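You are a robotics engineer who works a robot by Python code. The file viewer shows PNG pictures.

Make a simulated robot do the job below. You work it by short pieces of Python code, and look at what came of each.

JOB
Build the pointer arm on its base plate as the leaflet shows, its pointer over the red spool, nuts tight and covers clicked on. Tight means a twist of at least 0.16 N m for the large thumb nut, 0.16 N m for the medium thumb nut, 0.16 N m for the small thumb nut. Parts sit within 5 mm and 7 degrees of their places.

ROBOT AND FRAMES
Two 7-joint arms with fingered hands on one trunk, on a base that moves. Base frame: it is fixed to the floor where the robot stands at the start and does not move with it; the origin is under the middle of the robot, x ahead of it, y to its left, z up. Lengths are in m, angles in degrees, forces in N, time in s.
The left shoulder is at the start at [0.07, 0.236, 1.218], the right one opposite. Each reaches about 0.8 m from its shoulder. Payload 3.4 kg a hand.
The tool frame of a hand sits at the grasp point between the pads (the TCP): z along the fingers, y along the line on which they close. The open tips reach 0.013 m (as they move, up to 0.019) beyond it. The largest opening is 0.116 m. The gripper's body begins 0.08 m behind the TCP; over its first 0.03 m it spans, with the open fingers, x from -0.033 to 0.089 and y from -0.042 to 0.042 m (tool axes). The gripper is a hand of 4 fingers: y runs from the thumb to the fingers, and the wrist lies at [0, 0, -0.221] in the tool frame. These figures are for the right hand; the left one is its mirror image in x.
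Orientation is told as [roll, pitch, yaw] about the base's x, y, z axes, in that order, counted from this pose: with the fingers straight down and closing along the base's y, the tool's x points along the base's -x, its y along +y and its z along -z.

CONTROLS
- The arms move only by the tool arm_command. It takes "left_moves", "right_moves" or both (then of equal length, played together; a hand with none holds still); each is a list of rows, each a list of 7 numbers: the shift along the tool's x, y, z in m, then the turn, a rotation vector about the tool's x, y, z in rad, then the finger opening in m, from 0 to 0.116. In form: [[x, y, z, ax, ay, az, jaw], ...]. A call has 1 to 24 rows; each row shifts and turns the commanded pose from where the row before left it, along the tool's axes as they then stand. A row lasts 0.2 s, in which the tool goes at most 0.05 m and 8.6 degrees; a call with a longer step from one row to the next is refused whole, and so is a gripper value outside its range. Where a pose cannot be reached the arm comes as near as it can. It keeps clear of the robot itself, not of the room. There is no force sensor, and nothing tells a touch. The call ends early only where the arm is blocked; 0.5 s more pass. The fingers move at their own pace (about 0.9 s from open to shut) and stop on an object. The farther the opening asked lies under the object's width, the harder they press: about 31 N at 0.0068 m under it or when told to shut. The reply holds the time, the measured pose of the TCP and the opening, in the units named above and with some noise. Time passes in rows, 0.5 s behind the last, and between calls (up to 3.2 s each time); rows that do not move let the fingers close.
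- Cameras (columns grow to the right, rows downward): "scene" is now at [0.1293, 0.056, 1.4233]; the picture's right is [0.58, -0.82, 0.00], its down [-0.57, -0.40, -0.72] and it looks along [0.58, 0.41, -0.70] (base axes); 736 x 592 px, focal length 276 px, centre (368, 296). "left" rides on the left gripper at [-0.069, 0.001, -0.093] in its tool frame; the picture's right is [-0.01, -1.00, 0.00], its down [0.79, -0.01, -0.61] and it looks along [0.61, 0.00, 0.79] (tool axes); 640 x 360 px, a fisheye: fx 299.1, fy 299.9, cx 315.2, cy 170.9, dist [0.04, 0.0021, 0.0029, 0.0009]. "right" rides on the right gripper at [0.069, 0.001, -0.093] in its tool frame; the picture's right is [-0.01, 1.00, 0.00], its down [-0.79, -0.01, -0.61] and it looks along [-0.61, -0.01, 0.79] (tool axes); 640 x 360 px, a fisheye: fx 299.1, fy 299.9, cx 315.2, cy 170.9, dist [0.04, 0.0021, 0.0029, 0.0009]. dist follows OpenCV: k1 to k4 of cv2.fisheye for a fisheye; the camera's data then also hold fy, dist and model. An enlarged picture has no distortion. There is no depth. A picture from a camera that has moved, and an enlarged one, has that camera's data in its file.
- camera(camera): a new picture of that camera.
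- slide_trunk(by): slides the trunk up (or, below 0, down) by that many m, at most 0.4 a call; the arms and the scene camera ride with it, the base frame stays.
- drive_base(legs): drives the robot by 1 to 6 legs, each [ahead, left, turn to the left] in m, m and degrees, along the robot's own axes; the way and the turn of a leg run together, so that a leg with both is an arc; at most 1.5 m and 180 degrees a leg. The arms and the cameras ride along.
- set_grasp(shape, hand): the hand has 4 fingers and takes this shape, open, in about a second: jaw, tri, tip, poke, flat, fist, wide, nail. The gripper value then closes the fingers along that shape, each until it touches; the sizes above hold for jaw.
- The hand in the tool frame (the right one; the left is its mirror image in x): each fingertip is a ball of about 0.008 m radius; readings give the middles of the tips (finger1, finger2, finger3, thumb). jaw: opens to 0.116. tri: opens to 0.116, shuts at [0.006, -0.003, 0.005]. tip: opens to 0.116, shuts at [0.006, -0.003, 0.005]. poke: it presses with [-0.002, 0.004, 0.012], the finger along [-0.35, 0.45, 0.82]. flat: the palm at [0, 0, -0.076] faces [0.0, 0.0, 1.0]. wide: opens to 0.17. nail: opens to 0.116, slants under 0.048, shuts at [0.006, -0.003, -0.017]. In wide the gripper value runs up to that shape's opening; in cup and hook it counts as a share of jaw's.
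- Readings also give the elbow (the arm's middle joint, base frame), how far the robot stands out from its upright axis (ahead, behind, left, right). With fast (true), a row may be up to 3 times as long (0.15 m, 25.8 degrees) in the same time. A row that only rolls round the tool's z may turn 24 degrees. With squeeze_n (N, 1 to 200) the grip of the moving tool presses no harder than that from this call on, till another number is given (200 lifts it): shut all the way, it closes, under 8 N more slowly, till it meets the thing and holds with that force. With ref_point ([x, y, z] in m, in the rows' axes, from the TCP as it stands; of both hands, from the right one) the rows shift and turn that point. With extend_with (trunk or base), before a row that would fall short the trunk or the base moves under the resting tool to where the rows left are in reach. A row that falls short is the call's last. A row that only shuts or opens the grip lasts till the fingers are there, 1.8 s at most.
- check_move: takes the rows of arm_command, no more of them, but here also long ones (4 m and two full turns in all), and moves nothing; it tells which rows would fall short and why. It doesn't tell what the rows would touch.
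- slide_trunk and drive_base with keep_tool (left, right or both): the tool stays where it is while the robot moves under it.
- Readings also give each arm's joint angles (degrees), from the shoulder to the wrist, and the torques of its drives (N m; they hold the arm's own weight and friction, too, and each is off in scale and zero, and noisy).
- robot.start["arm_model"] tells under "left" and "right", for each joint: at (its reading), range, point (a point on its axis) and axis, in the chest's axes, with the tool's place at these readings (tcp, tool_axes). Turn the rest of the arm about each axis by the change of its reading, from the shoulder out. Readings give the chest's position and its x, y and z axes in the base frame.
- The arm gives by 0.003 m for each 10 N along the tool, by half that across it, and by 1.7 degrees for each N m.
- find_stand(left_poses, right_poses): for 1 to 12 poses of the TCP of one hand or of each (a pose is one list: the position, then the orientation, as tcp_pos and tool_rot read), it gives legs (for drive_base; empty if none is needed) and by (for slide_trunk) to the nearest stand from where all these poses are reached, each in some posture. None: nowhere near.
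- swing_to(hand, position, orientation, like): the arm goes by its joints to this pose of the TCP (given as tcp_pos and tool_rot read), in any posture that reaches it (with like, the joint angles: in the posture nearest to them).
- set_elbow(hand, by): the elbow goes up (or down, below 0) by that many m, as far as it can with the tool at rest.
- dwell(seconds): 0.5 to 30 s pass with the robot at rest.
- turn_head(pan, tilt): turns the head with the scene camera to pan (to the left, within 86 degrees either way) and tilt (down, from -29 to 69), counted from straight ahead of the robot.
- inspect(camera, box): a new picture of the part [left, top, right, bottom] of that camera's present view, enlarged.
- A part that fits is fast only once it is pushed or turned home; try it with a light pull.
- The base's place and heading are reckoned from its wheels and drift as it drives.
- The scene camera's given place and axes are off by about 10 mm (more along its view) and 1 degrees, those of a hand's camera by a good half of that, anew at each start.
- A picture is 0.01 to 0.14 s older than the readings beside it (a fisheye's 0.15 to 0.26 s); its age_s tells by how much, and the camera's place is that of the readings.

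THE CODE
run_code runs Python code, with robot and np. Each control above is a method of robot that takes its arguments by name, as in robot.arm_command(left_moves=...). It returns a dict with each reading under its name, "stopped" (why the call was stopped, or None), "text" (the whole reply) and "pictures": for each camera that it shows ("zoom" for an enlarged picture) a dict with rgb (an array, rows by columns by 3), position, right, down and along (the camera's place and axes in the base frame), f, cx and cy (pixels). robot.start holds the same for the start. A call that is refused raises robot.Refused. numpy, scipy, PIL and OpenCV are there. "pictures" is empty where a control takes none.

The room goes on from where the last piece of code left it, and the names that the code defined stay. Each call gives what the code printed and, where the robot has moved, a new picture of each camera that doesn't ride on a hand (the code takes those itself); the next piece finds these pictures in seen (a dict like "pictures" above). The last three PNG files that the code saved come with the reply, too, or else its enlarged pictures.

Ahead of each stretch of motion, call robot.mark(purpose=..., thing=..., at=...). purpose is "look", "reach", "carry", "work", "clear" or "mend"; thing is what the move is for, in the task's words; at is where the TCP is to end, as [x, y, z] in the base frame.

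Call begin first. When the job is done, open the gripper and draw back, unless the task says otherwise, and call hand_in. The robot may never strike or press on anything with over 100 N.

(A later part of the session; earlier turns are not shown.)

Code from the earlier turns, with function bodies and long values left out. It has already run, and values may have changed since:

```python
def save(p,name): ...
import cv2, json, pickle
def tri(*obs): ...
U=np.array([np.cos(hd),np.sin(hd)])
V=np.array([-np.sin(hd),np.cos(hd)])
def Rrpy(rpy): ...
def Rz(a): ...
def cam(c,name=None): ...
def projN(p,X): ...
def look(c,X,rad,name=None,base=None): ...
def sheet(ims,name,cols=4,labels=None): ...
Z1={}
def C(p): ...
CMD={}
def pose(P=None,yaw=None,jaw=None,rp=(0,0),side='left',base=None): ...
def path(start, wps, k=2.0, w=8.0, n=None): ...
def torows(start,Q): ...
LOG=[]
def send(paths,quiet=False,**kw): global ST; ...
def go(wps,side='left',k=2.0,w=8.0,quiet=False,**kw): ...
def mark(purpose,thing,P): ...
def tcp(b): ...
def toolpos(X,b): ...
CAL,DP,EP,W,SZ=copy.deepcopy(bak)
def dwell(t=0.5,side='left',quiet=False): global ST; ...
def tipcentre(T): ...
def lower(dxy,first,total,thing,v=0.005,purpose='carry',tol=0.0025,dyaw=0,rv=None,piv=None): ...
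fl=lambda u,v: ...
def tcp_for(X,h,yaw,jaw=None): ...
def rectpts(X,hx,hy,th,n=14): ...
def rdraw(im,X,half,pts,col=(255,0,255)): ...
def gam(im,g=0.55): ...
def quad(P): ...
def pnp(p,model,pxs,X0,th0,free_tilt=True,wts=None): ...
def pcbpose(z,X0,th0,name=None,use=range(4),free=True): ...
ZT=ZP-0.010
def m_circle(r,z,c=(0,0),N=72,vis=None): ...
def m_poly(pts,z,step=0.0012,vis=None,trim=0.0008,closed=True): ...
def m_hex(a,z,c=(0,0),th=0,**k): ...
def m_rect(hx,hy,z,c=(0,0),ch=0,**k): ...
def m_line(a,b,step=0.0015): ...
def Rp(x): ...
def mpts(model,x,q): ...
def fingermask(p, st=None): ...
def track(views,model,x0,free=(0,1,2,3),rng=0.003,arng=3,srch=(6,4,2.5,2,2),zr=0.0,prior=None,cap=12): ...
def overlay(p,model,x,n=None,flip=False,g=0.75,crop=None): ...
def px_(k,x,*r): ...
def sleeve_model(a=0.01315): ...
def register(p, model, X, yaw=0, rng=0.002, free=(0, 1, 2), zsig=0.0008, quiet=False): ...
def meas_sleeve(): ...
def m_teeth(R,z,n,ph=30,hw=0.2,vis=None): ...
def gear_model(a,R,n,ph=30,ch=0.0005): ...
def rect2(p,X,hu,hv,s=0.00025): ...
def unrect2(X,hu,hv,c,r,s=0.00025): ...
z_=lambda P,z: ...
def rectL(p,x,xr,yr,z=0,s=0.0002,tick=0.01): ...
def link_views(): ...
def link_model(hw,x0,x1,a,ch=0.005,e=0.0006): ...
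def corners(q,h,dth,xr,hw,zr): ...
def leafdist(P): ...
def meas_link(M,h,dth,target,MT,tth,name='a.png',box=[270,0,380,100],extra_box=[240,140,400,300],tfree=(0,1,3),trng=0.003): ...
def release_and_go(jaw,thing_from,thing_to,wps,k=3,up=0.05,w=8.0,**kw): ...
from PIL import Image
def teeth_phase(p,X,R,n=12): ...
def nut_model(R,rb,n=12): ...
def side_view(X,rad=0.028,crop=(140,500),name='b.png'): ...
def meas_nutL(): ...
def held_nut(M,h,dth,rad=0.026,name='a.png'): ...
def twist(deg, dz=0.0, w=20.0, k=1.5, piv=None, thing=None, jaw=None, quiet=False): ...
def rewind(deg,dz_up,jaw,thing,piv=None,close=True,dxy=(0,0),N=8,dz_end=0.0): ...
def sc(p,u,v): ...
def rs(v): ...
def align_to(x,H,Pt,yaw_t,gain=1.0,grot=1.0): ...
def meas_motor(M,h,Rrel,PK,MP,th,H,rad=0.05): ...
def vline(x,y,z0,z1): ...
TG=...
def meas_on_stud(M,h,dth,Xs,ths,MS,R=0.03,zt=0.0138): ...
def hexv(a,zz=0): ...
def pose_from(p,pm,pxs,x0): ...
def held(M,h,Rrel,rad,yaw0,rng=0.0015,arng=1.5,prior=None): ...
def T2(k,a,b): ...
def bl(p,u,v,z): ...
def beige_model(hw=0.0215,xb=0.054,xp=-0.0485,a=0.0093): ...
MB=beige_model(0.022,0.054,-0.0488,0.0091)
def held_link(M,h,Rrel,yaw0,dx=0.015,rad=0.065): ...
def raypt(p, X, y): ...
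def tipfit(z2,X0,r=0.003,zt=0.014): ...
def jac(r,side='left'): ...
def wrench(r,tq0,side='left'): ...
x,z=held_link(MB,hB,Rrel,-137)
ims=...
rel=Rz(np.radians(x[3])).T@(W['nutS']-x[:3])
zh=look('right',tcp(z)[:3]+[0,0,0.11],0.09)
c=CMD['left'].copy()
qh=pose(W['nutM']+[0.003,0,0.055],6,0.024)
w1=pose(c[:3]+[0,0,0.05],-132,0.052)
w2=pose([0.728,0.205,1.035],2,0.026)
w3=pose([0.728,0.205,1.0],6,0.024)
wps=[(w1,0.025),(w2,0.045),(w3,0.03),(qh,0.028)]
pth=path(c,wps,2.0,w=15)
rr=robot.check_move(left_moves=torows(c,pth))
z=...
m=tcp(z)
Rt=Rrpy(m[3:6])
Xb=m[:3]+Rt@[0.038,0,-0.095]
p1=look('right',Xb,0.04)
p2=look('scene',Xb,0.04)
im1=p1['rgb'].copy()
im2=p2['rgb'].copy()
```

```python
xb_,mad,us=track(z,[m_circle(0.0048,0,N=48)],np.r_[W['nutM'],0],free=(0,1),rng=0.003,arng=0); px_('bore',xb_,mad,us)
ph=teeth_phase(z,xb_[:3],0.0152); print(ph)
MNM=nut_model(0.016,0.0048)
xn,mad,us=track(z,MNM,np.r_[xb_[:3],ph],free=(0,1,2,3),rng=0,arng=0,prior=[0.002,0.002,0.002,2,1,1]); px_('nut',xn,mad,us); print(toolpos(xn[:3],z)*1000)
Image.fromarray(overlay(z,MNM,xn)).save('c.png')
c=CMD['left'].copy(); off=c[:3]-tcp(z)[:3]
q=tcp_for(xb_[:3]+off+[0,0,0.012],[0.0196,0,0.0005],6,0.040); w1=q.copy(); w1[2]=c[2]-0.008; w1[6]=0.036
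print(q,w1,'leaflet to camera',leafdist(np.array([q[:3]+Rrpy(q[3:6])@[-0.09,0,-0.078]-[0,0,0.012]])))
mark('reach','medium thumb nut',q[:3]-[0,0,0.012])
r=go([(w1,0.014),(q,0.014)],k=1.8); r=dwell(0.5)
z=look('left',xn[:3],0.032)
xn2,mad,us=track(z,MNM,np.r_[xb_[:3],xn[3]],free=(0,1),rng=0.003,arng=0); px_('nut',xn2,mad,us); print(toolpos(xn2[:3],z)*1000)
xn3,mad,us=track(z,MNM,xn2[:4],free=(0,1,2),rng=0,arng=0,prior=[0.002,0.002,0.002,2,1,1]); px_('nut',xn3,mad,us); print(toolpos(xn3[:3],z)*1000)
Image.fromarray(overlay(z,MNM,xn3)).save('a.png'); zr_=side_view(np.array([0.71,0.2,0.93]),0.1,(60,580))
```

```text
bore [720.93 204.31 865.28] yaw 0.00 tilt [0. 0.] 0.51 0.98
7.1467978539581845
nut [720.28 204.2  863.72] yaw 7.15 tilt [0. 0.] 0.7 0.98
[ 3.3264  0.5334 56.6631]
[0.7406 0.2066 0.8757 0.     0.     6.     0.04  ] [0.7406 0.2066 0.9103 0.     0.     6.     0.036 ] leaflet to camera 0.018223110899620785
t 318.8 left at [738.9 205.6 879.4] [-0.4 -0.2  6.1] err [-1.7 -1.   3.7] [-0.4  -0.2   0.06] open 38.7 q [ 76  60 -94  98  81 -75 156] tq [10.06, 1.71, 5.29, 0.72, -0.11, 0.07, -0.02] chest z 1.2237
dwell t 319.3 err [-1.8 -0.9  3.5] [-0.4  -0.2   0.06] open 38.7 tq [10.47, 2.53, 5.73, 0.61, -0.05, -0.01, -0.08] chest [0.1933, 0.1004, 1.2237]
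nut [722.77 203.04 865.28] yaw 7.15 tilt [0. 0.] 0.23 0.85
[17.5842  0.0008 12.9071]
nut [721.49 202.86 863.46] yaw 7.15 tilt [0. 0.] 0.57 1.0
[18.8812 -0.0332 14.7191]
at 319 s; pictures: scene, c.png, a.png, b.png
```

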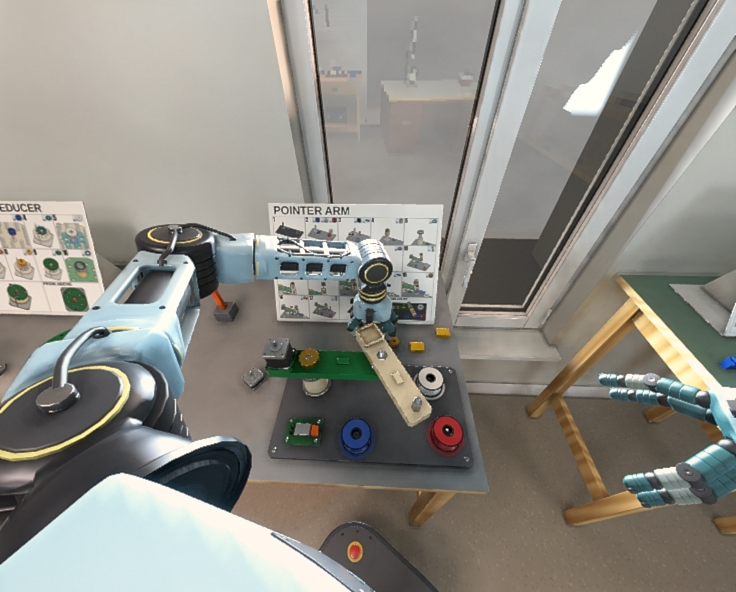

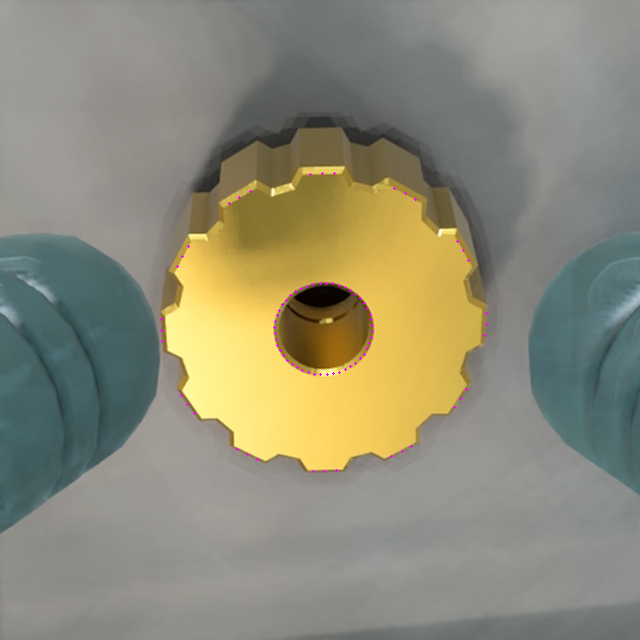

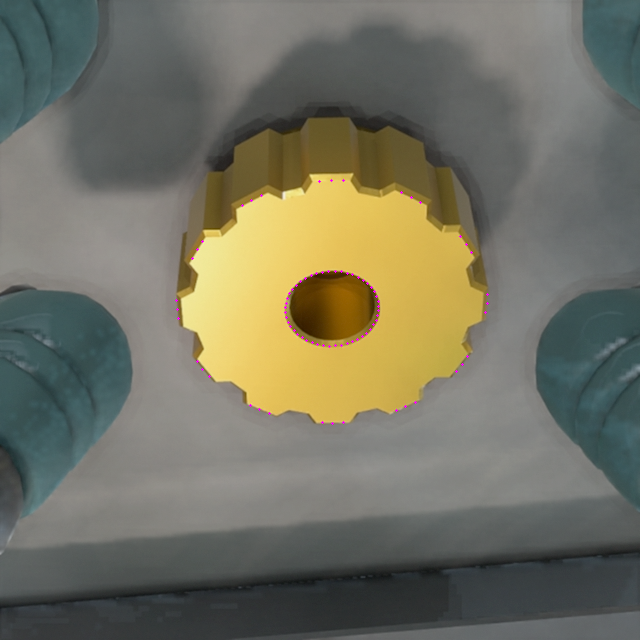

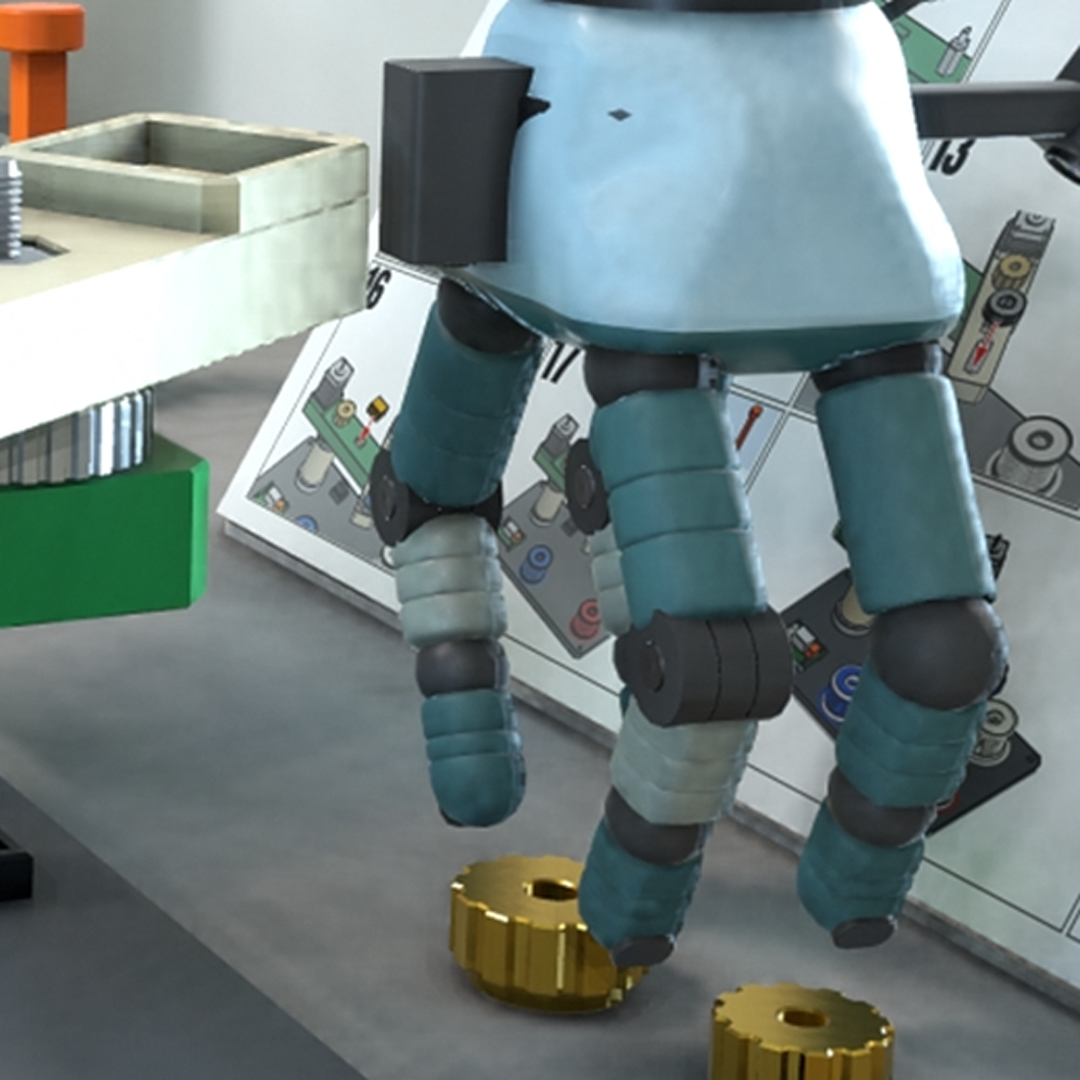

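```python
c=CMD['left'].copy(); R=Rrpy(c[3:6])
q=c.copy(); q[:3]=c[:3]+R@np.array([-0.0011,0,0.0128]); q[6]=0.037
P=path(c,[(q,0.007)],k=1.5); q2=q.copy(); q2[6]=0.024
mark('reach','medium thumb nut',q)
r=send({'left':np.vstack([P,[q,q2,q2]])},squeeze_n=12); r=dwell(0.5)
z=look('left',xn3[:3],0.032)
xn2,mad,us=track(z,MNM,np.r_[xn3[:2],0.8645,xn[3]],free=(0,1,3),rng=0.003,arng=2); px_('nut',xn2,mad,us); print(toolpos(xn2[:3],z)*1000)
xn3,mad,us=track(z,MNM,xn2[:4],free=(0,1,2,3),rng=0,arng=0,prior=[0.002,0.002,0.002,2,1,1]); px_('nut',xn3,mad,us); print(toolpos(xn3[:3],z)*1000, r['left_fingertips'])
Image.fromarray(overlay(z,MNM,xn3)).save('a.png'); zr_=side_view(W['nutM']+[0.01,0,0],0.045,(100,540))
bs=cam('scene'); br=cam('right'); Xs=np.array([0.618,0.157,0.981])
zst=look('scene',Xs,0.03,base=bs); zsr=look('right',Xs,0.03,base=br)
zb=look('scene',Xs+[-0.02,-0.02,0],0.085,base=bs)
xB,mad,us=track(zb,MB,np.r_[Xs,-136.5],free=range(6),rng=0.002,arng=0.5,prior=[0.003,0.003,0.001,1,1,1]); px_('beige',xB,mad,us)
Image.fromarray(overlay(zb,MB,xB)).save('c.png')
```

```text
t 321.9 left at [741.9 205.6 866.8] [-0.4 -0.2  6.1] err [ 0.2 -1.1  3.9] [-0.4  -0.2   0.06] open 25.3 q [ 75  59 -94  97  80 -74 156] tq [10.12, 1.44, 5.09, 0.61, -0.02, -0.01, -0.1] chest z 1.2237
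dwell t 322.4 err [ 0.3 -1.2  3.6] [-0.4  -0.2   0.06] open 25.5 tq [10.31, 2.49, 5.35, 1.17, 0.06, -0.04, -0.06] chest [0.1933, 0.1003, 1.2237]
nut [720.88 204.39 864.5 ] yaw 9.48 tilt [0. 0.] 0.68 0.94
[20.6645  0.0174  1.9226]
nut [721.15 204.42 864.86] yaw 9.48 tilt [0. 0.] 0.57 0.94
[20.3885  0.0165  1.5616] [[-0.0188, 0.0188, 0.0032], [0.0192, 0.0212, 0.0048], [0.0198, -0.0228, 0.005], [-0.0193, -0.0197, 0.0046]]
beige [617.   155.9  985.74] yaw -137.00 tilt [ 0.07 -0.09] 0.29 0.94
at 322 s; pictures: scene, a.png, b.png, c.png
```

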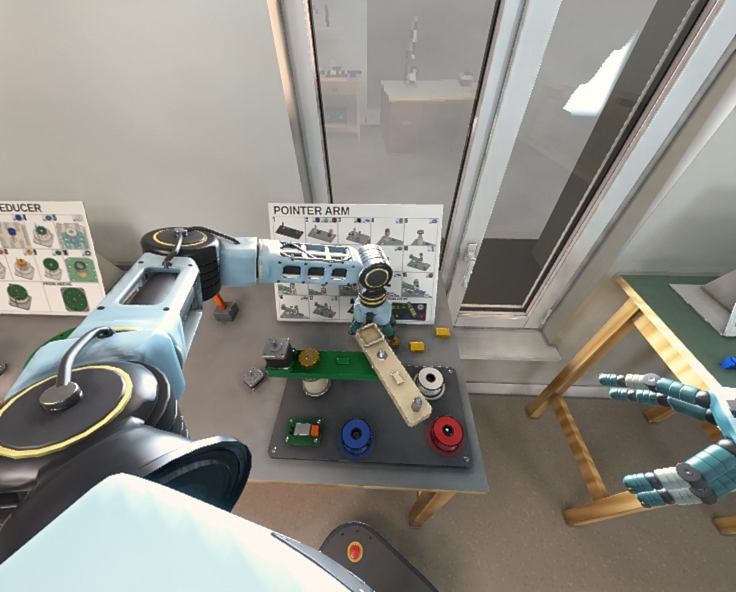

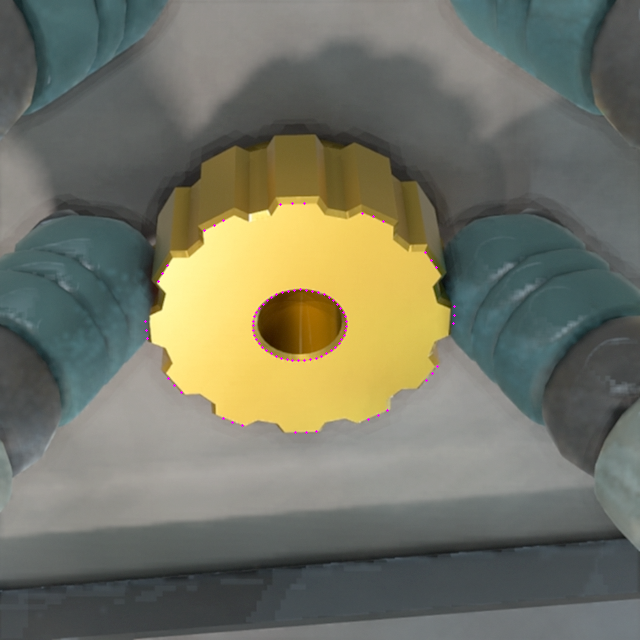

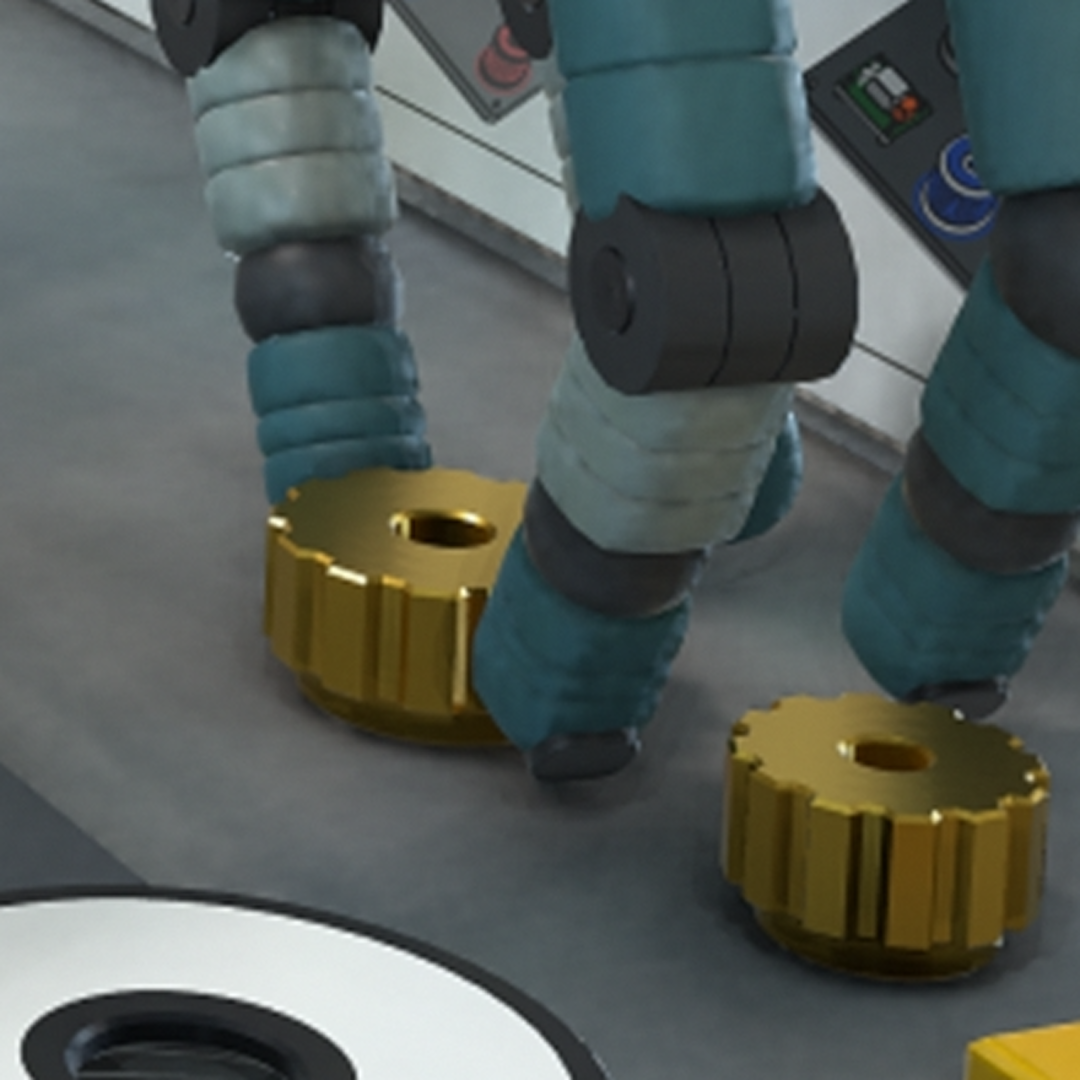

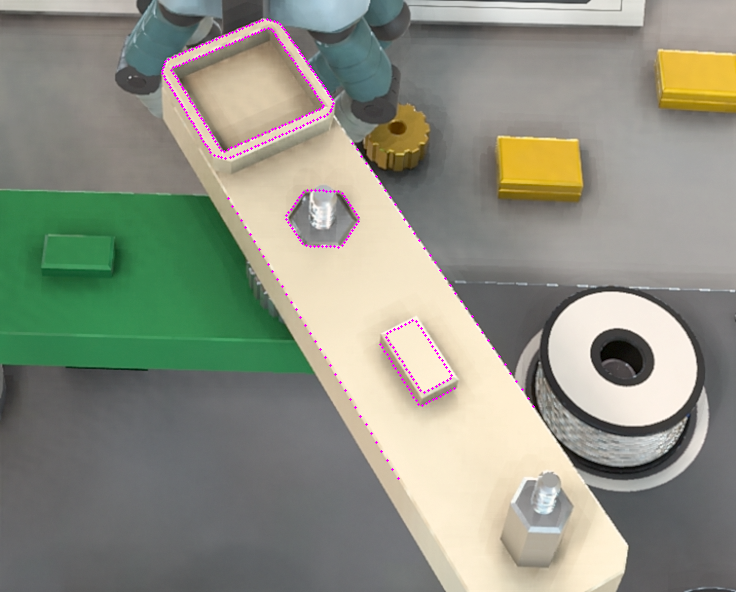

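```python
t1,mad,us=track(zst,[m_circle(0.003,0.014,N=36)],np.r_[0.619,0.156,0.981,0],free=(0,1),rng=0.003,arng=0); px_('tip scene',t1,mad,us)
MTr=[vline(s*0.0037*np.cos(0.17),-s*0.0037*np.sin(0.17),0.002,0.012) for s in(-1,1)]+[m_line([-0.002,0,0.0144],[0.002,0,0.0144],0.0005)]
t2,mad,us=track(zsr,MTr,np.r_[t1[:3],0],free=(0,2),rng=0,arng=0,srch=(12,8,5,3)); px_('tip right',t2,mad,us)
sheet([overlay(zst,[m_circle(0.003,0.014,N=36)],t1,crop=5,n=500),overlay(zsr,MTr,t2,crop=3,n=500,flip=True)],'a.png',2)
X,e=tri((C(zst),*projN(C(zst),t1[:3]+[0,0,0.014])[0]),(C(zsr),*projN(C(zsr),t2[:3]+[0,0,0.014])[0])); print(X*1000,e)
```

```text
tip scene [619.61 156.33 981.  ] yaw 0.00 tilt [0. 0.] 0.31 0.94
tip right [619.72 156.33 980.91] yaw 0.00 tilt [0. 0.] 0.36 1.0
[619.7062 156.3432 994.897 ] [0.0, 0.0]
at 322 s; pictures: a.png
```

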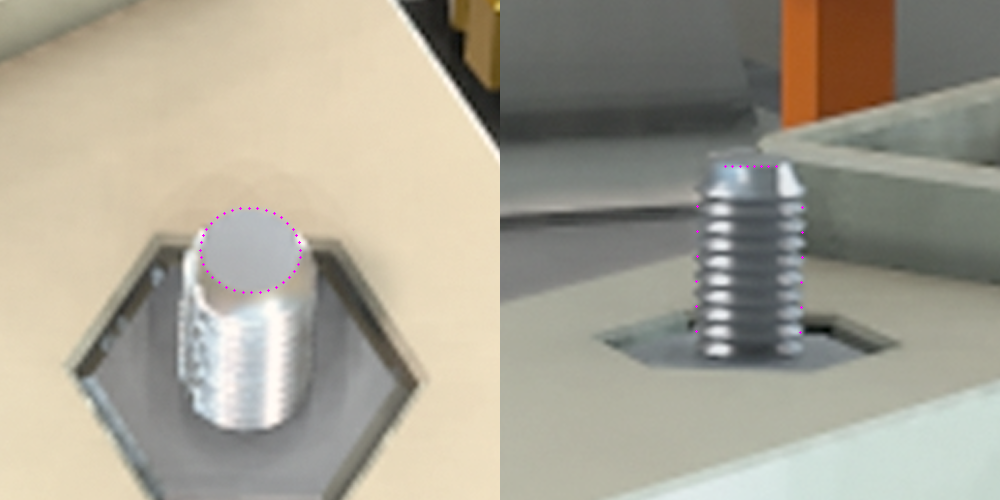

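```python
W['gtip']=np.array([0.6194,0.1563,0.9957]); hN=np.array([0.0204,0,0.0016])
c=CMD['left'].copy(); off=np.array([-0.0003,0.0012,-0.0032])
qh=tcp_for(W['gtip']+off+[0,0,0.0215],hN,-45,c[6])
w0=c.copy(); w0[2]+=0.01; w1=c.copy(); w1[2]=1.025; w1[0]+=0.002; w2=pose(qh[:3]+[0.012,0.005,0.02],-42)
pth=path(c,[(w0,0.01),(w1,0.036),(w2,0.03),(qh,0.014)],2.2); print(len(pth)); print(np.round(pth[:,[0,1,2,5]]*[1000,1000,1000,1]))
mark('carry','medium thumb nut',qh)
Rrel=Rrpy(tcp(z)[3:6]).T@Rp(xn3)
r=send({'left':pth}); r=dwell(0.5)
x,z=held(MNM,hN,Rrel,0.026,-42,rng=0.0015,arng=3,prior=[0.003,0.003,0.0007,5,3,3])
zl=look('left',W['gtip']-[0,0,0.013],0.055)
sheet([overlay(z,MNM,x),zl['rgb']],'a.png',2)
zr_=side_view(W['gtip']+[0,0,0.004],0.028,(120,520)); zs=look('scene',W['gtip']+[0,0,0.004],0.04,'c.png')
```

```text
15
[[ 742.  207.  865.    6.]
 [ 742.  207.  878.    6.]
 [ 742.  207.  906.    6.]
 [ 743.  207.  942.    6.]
 [ 743.  207.  979.    6.]
 [ 741.  205. 1009.    5.]
 [ 731.  199. 1025.   -0.]
 [ 715.  190. 1028.   -8.]
 [ 699.  180. 1030.  -16.]
 [ 682.  170. 1032.  -24.]
 [ 666.  160. 1033.  -32.]
 [ 651.  151. 1033.  -39.]
 [ 640.  146. 1026.  -43.]
 [ 635.  144. 1018.  -45.]
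 [ 634.  143. 1016.  -45.]]
t 325.9 left at [ 634.9  142.7 1020.4] [ -0.2  -0.2 -45. ] err [ 1.4 -0.3  4.8] [-0.2  -0.2  -0.04] open 25.5 q [ 90  59 -86 123  92 -93 130] tq [9.38, -0.04, 5.65, -0.04, -0.05, 0.06, 0.01] chest z 1.2214
dwell t 326.4 err [ 1.4 -0.4  4.7] [-0.2  -0.2  -0.04] open 25.1 tq [9.88, 1.02, 5.71, -0.18, -0.01, 0.0, -0.06] chest [0.1923, 0.0996, 1.2214]
held [ 618.32  157.16 1018.48] yaw -41.52 tilt [-0.33 -0.43] 0.46 0.89
in tool [20.5056 -0.0219  0.9341] 3.3862340306000718
at 326 s; pictures: scene, a.png, b.png, c.png
```

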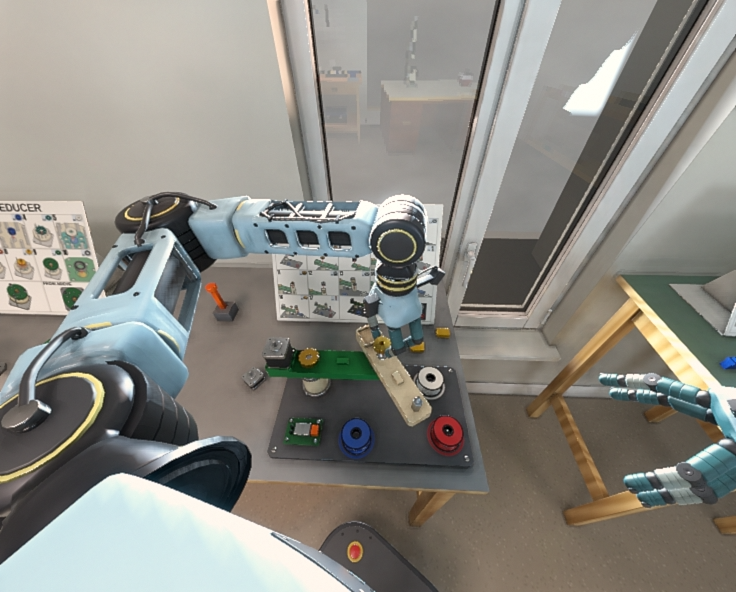

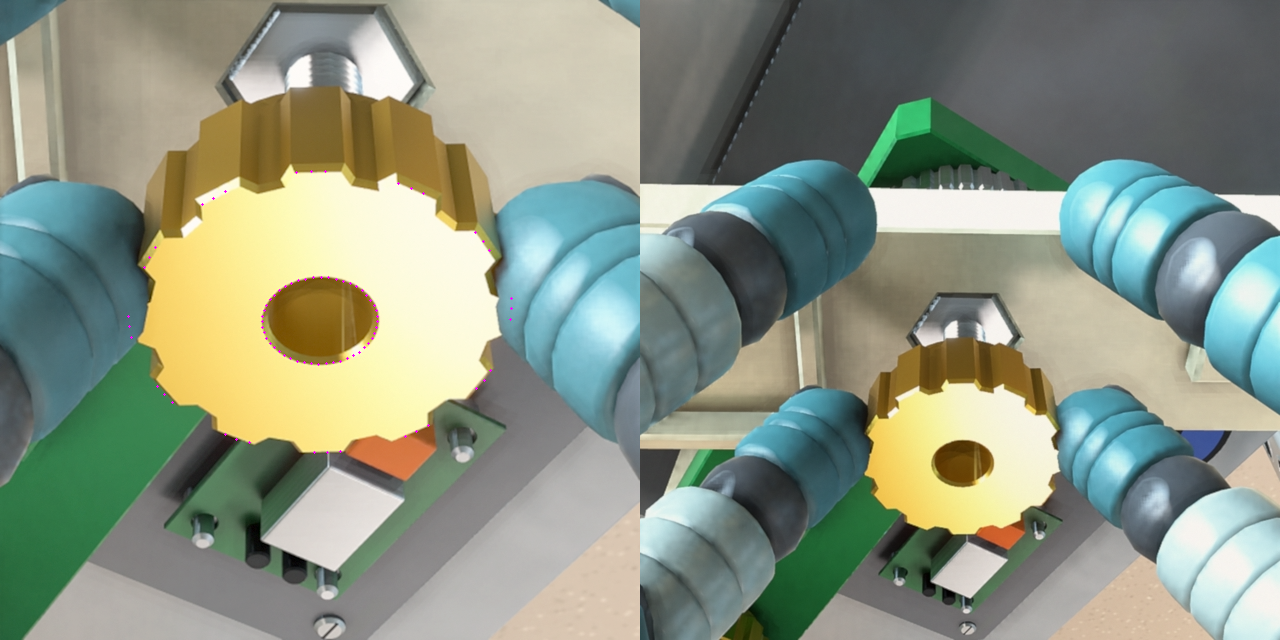

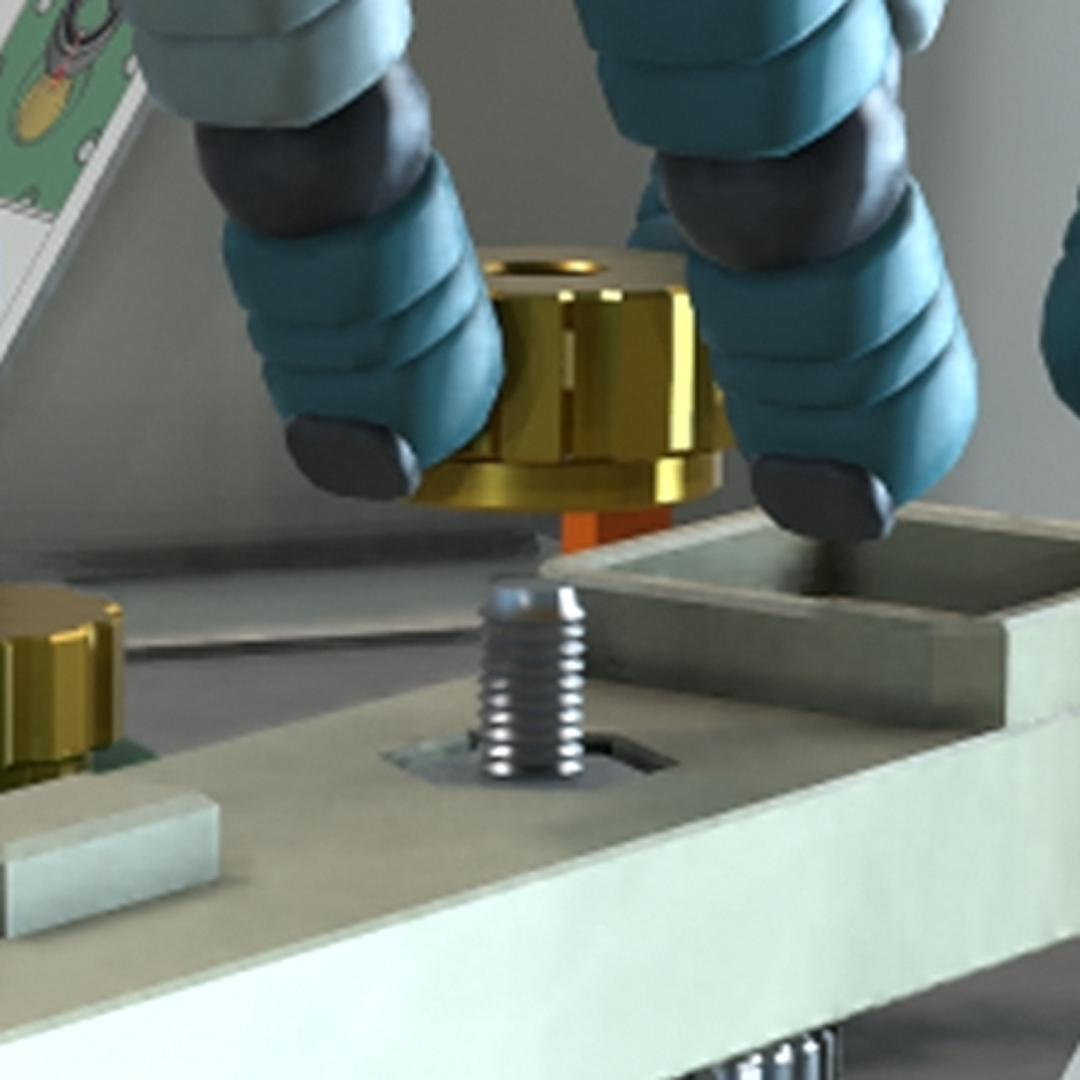

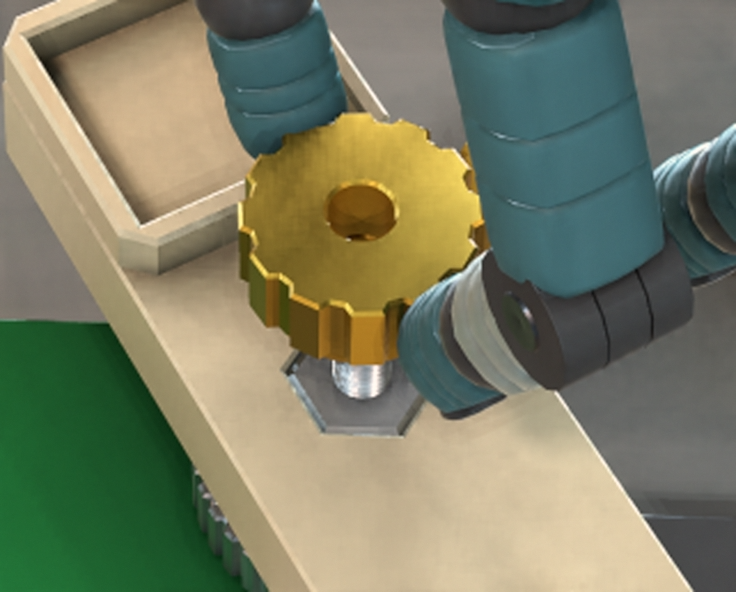

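```python
xs_n,mad,us=track(zs,MNM,np.r_[x[:2],1.0177,x[3]],free=(0,1),rng=0.003,arng=0); px_('scene nut',xs_n,mad,us)
MH=[m_hex(0.0097,0,th=30),m_hex(0.008,-0.001,th=30)]
xs_h,mad,us=track(zs,MH,np.r_[0.6194,0.1563,0.9825,-137],free=(0,1),rng=0.002,arng=0); px_('scene hole',xs_h,mad,us); print((xs_n-xs_h)[:2]@U[:2]*1000,(xs_n-xs_h)[:2]@V[:2]*1000)
z3=look('left',W['gtip']-[0,0,0.013],0.022)
xl_h,mad,us=track(z3,MH,np.r_[0.6194,0.1563,x[2]-0.0352,-137],free=(0,1),rng=0.003,arng=0); px_('left hole',xl_h,mad,us); d=(x-xl_h)[:2]*1000; print(d,'across',d@[0.707,0.707])
sheet([cv2.resize(overlay(dict(zs,rgb=overlay(zs,MNM,xs_n,g=1)),MH,xs_h),(796,640))[:,78:718],overlay(z3,MH,xl_h)],'a.png',2)
```

```text
scene nut [ 620.68  157.59 1017.7 ] yaw -41.52 tilt [0. 0.] 0.49 0.87
scene hole [619.32 156.35 982.5 ] yaw -137.00 tilt [0. 0.] 0.49 0.64
1.61418826172547 0.8896018597148115
left hole [617.69 155.74 983.28] yaw -137.00 tilt [0. 0.] 0.44 0.61
[0.6275 1.4223] across 1.4492450494702696
at 326 s; pictures: a.png
```

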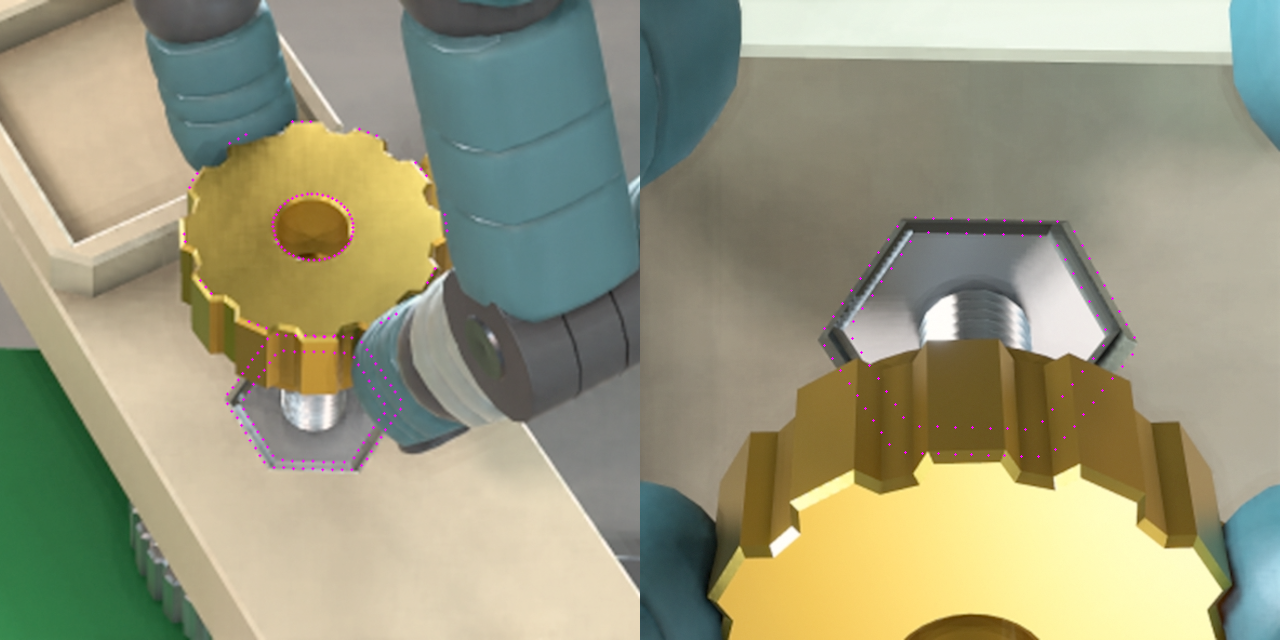

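```python
c=CMD['left'].copy(); q=c.copy(); q[:3]+=[-0.0005,-0.0009,-0.0035]
mark('carry','medium thumb nut',q)
r=go([(q,0.003)],k=1.5); r=dwell(0.5); tq0=np.mean([r['left_joint torques'],LOG[-1][4],LOG[-2][4]],0)
def nut_offset(M,Xtip,zlink,MH,thH,xprev):
    zs=look('scene',Xtip+[0,0,0.004],0.04)
    a,mad,us=track(zs,M,xprev,free=(0,1),rng=0.003,arng=0); b,mad2,us2=track(zs,MH,np.r_[Xtip[:2],zlink,thH],free=(0,1),rng=0.002,arng=0)
    v=Xtip-C(zs)['position']; v[2]=0; v/=np.linalg.norm(v); l=np.array([-v[1],v[0]]); print('scene: nut left of stud by %.2f (dir %s) mads %.2f %.2f'%((a-b)[:2]@l*1000,np.round(l,2),mad,mad2))
    Image.fromarray(overlay(dict(zs,rgb=overlay(zs,M,a,g=1)),MH,b)).save('c.png')
nut_offset(MNM,W['gtip'],0.9825,MH,-137,np.r_[0.6194,0.1563,1.014,x[3]])
zr_=side_view(W['gtip']+[0,0,0.004],0.028,(120,520))
```

```text
t 327.6 left at [ 633.1  143.  1016.1] [ -0.2  -0.2 -45. ] err [0.1 0.9 4. ] [-0.2  -0.2  -0.04] open 25.6 q [ 89  59 -86 123  91 -93 130] tq [9.12, 1.04, 5.65, -0.15, -0.08, 0.05, -0.08] chest z 1.2214
dwell t 328.1 err [0.1 1.  3.8] [-0.1  -0.2  -0.04] open 25.6 tq [9.64, 0.44, 5.57, -0.11, -0.02, 0.0, -0.08] chest [0.1923, 0.0996, 1.2214]
scene: nut left of stud by 1.19 (dir [-0.2   0.98]) mads 0.53 0.55
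at 328 s; pictures: scene, c.png, b.png
```

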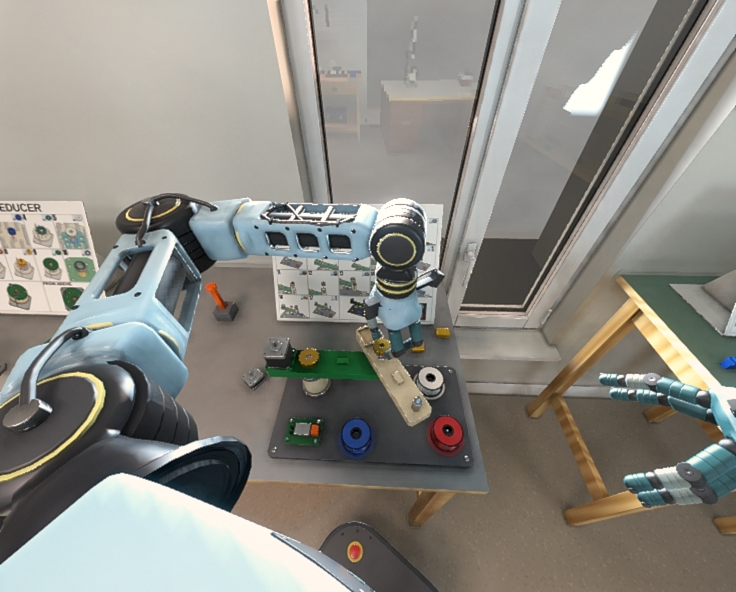

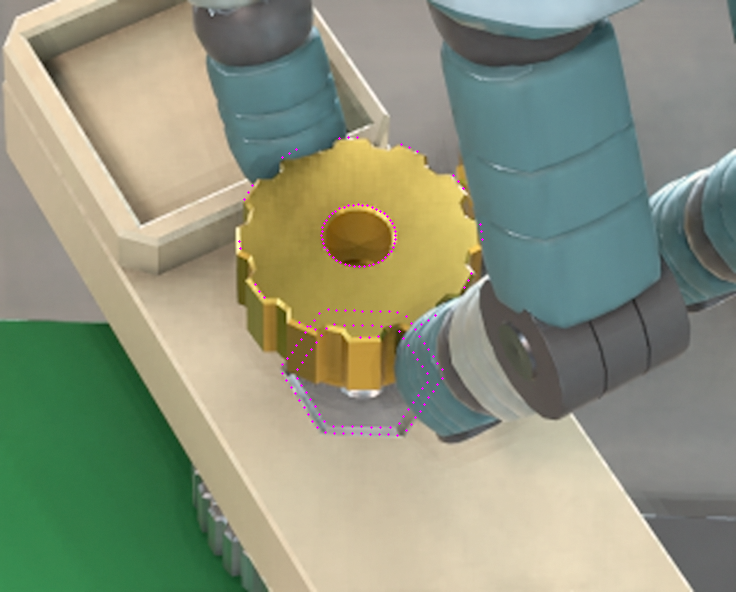

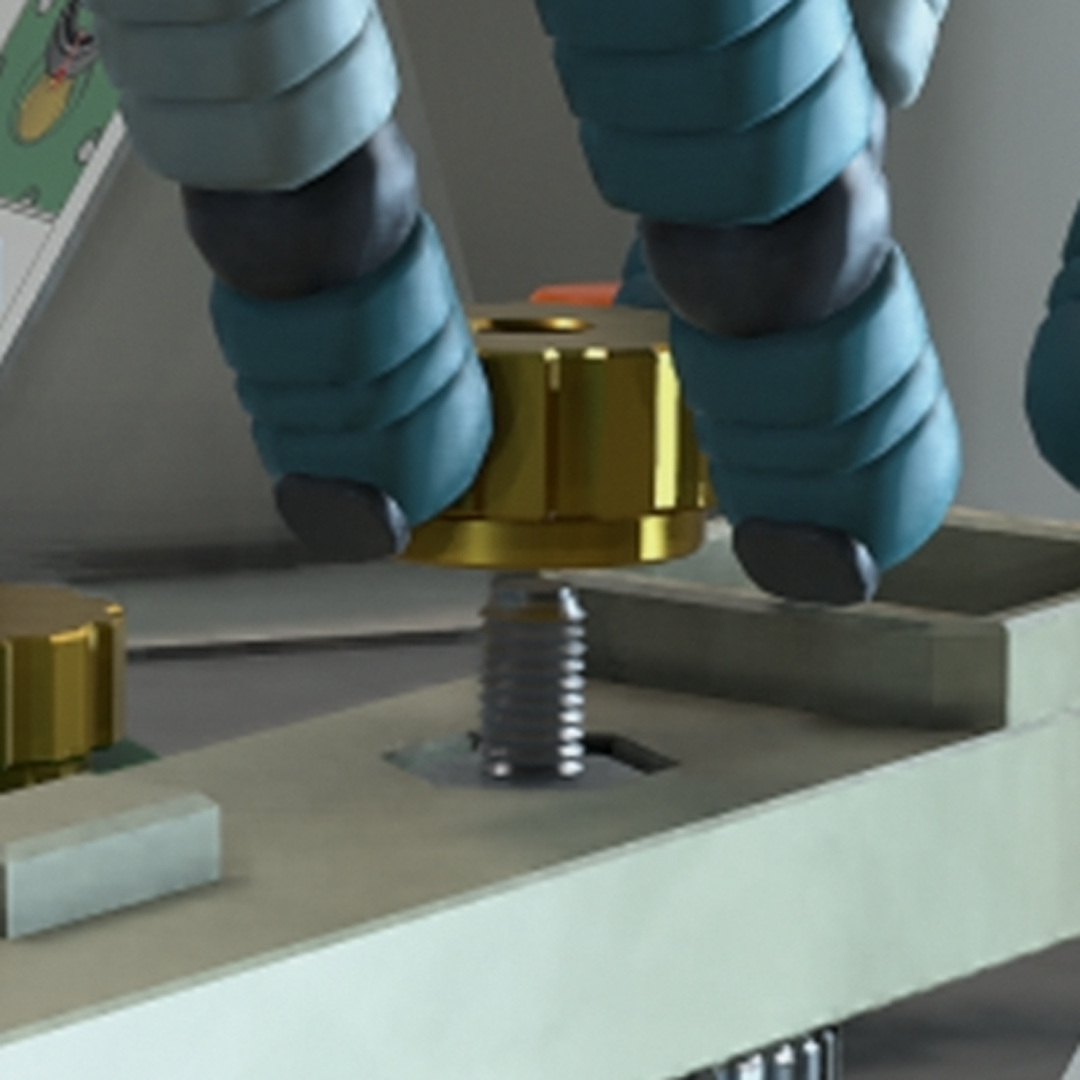

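```python
ok=lower(np.array([0.0001,-0.0009]),0.007,0.007,'medium thumb nut',v=0.0025)
r=dwell(0.5); print('force',wrench(r,tq0))
nut_offset(MNM,W['gtip'],0.9825,MH,-137,np.r_[0.6194,0.1563,1.007,x[3]])
zr_=side_view(W['gtip']+[0,0,0.004],0.028,(120,520))
x,z=held(MNM,hN,Rrel,0.026,-42,rng=0.0015,arng=3,prior=[0.003,0.003,0.0007,5,3,3]); save(z,'a.png')
```

```text
t 329.8 left at [ 633.1  141.4 1008.1] [ -0.1  -0.2 -45. ] err [0.  0.2 3. ] [-0.1  -0.2  -0.04] open 25.7 q [ 88  59 -86 123  90 -92 130] tq [9.59, 0.03, 5.62, 0.18, -0.03, -0.04, -0.07] chest z 1.2214
dwell t 330.4 err [0.  0.2 3.1] [-0.1  -0.2  -0.04] open 25.7 tq [9.88, 0.77, 5.9, 0.06, -0.03, -0.02, -0.08] chest [0.1923, 0.0996, 1.2214]
force [ 0.19 -0.33 -1.31  0.01  0.01  0.03]
scene: nut left of stud by -2.34 (dir [-0.2   0.98]) mads 0.41 0.90
held [ 618.58  155.61 1008.87] yaw -41.49 tilt [-0.31 -0.54] 0.45 0.88
in tool [20.708   0.2027  0.7883] 3.386088196740161
at 330 s; pictures: scene, c.png, b.png, a.png
```

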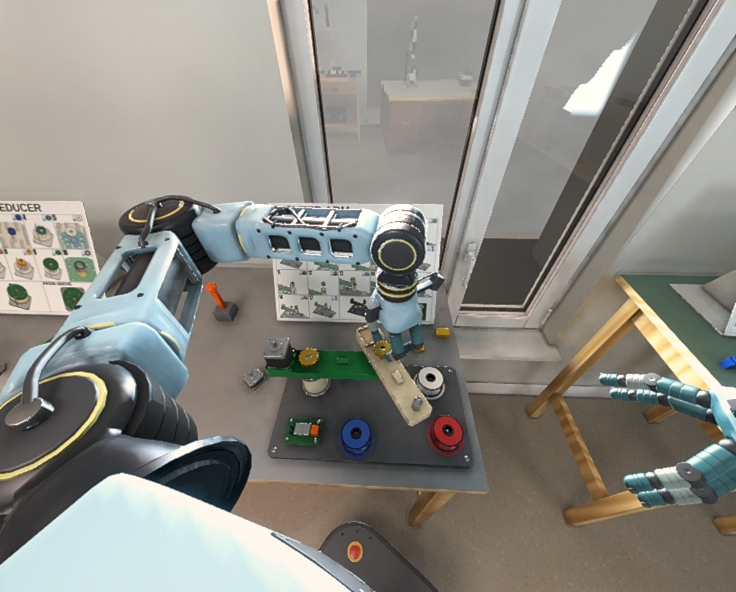

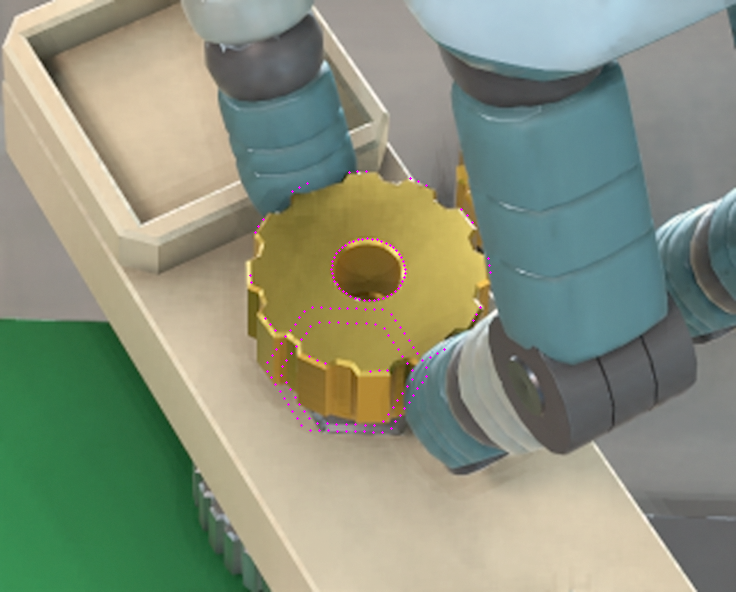

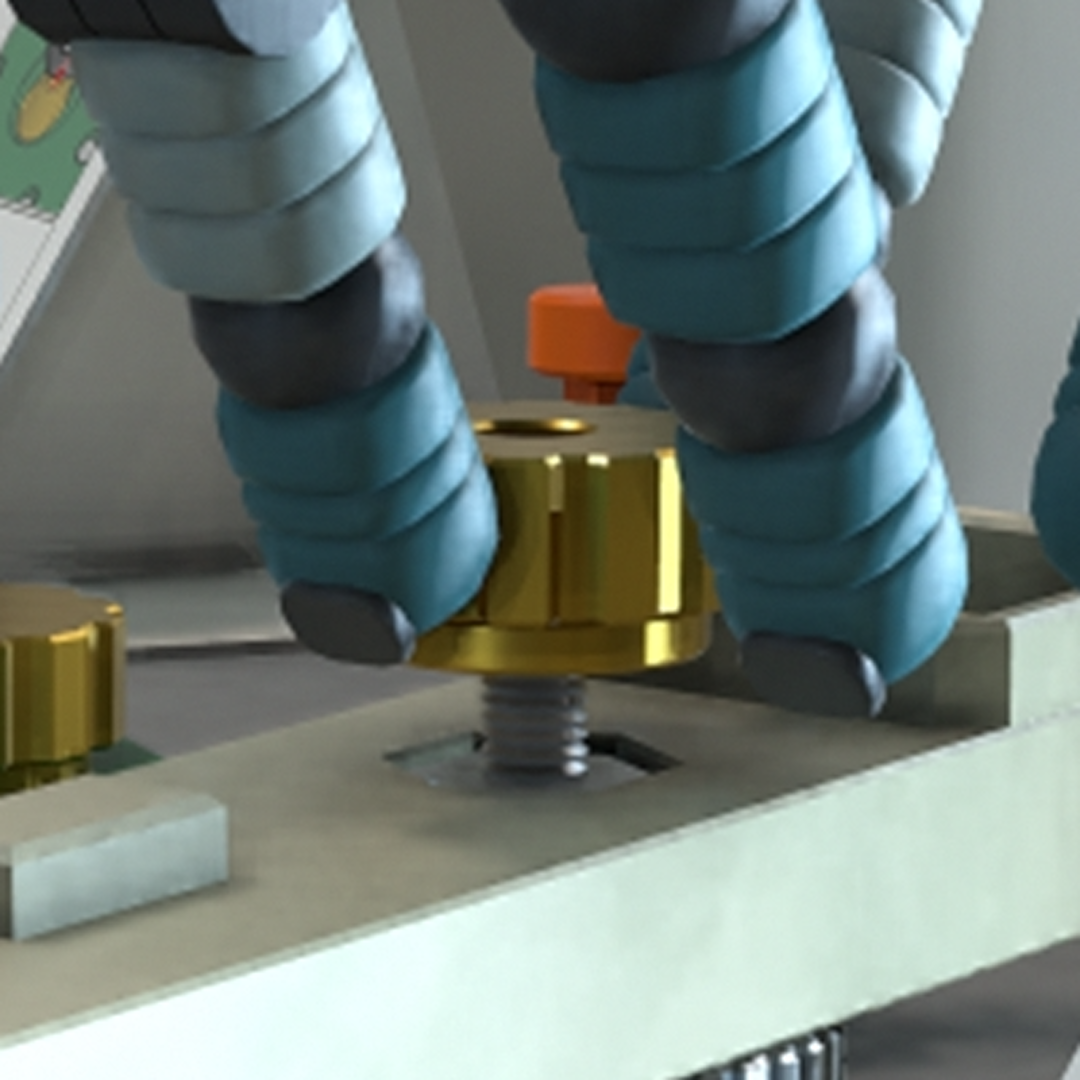

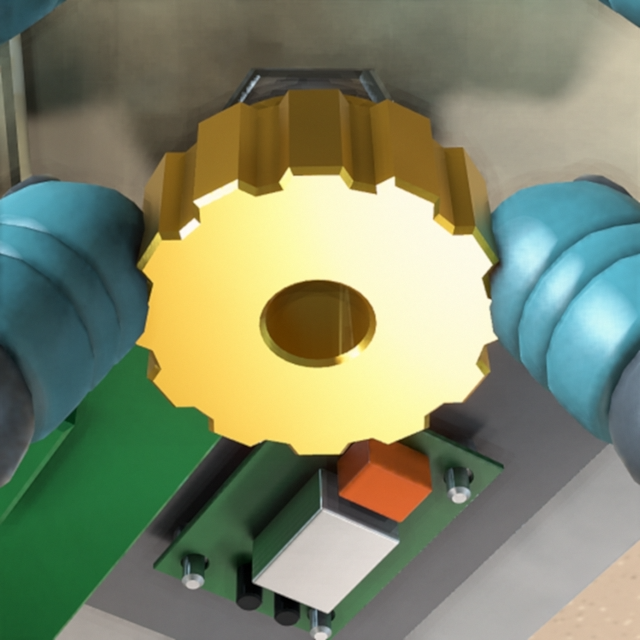

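```python
ok=lower(np.array([0.0,0.0]),0.004,0.004,'medium thumb nut',v=0.002)
r=dwell(0.5); print('force',wrench(r,tq0))
zr_=side_view(W['gtip']+[0,0,0.004],0.028,(120,520))
x,z=held(MNM,hN,Rrel,0.026,-42,rng=0.0015,arng=3,prior=[0.003,0.003,0.0007,5,3,3]); save(z,'a.png')
```

```text
t 331.9 left at [ 633.2  140.2 1006. ] [ -0.1  -0.2 -45. ] err [ 0.1 -1.   4.9] [-0.1  -0.2  -0.04] open 25.3 q [ 88  59 -86 123  90 -92 130] tq [9.38, 0.88, 5.32, 0.08, 0.03, -0.28, -0.03] chest z 1.2214
dwell t 332.4 err [ 0.1 -1.   4.9] [-0.1  -0.2  -0.04] open 25.3 tq [9.52, 0.89, 5.08, 0.0, 0.04, -0.21, -0.08] chest [0.1923, 0.0993, 1.2214]
force [ 0.45 -1.16  0.37  0.01 -0.    0.03]
held [ 619.67  156.08 1004.79] yaw -41.62 tilt [-0.49 -0.85] 0.25 0.81
in tool [19.7211  0.0865 -0.3684] 3.3835601493979226
at 332 s; pictures: scene, b.png, a.png
```

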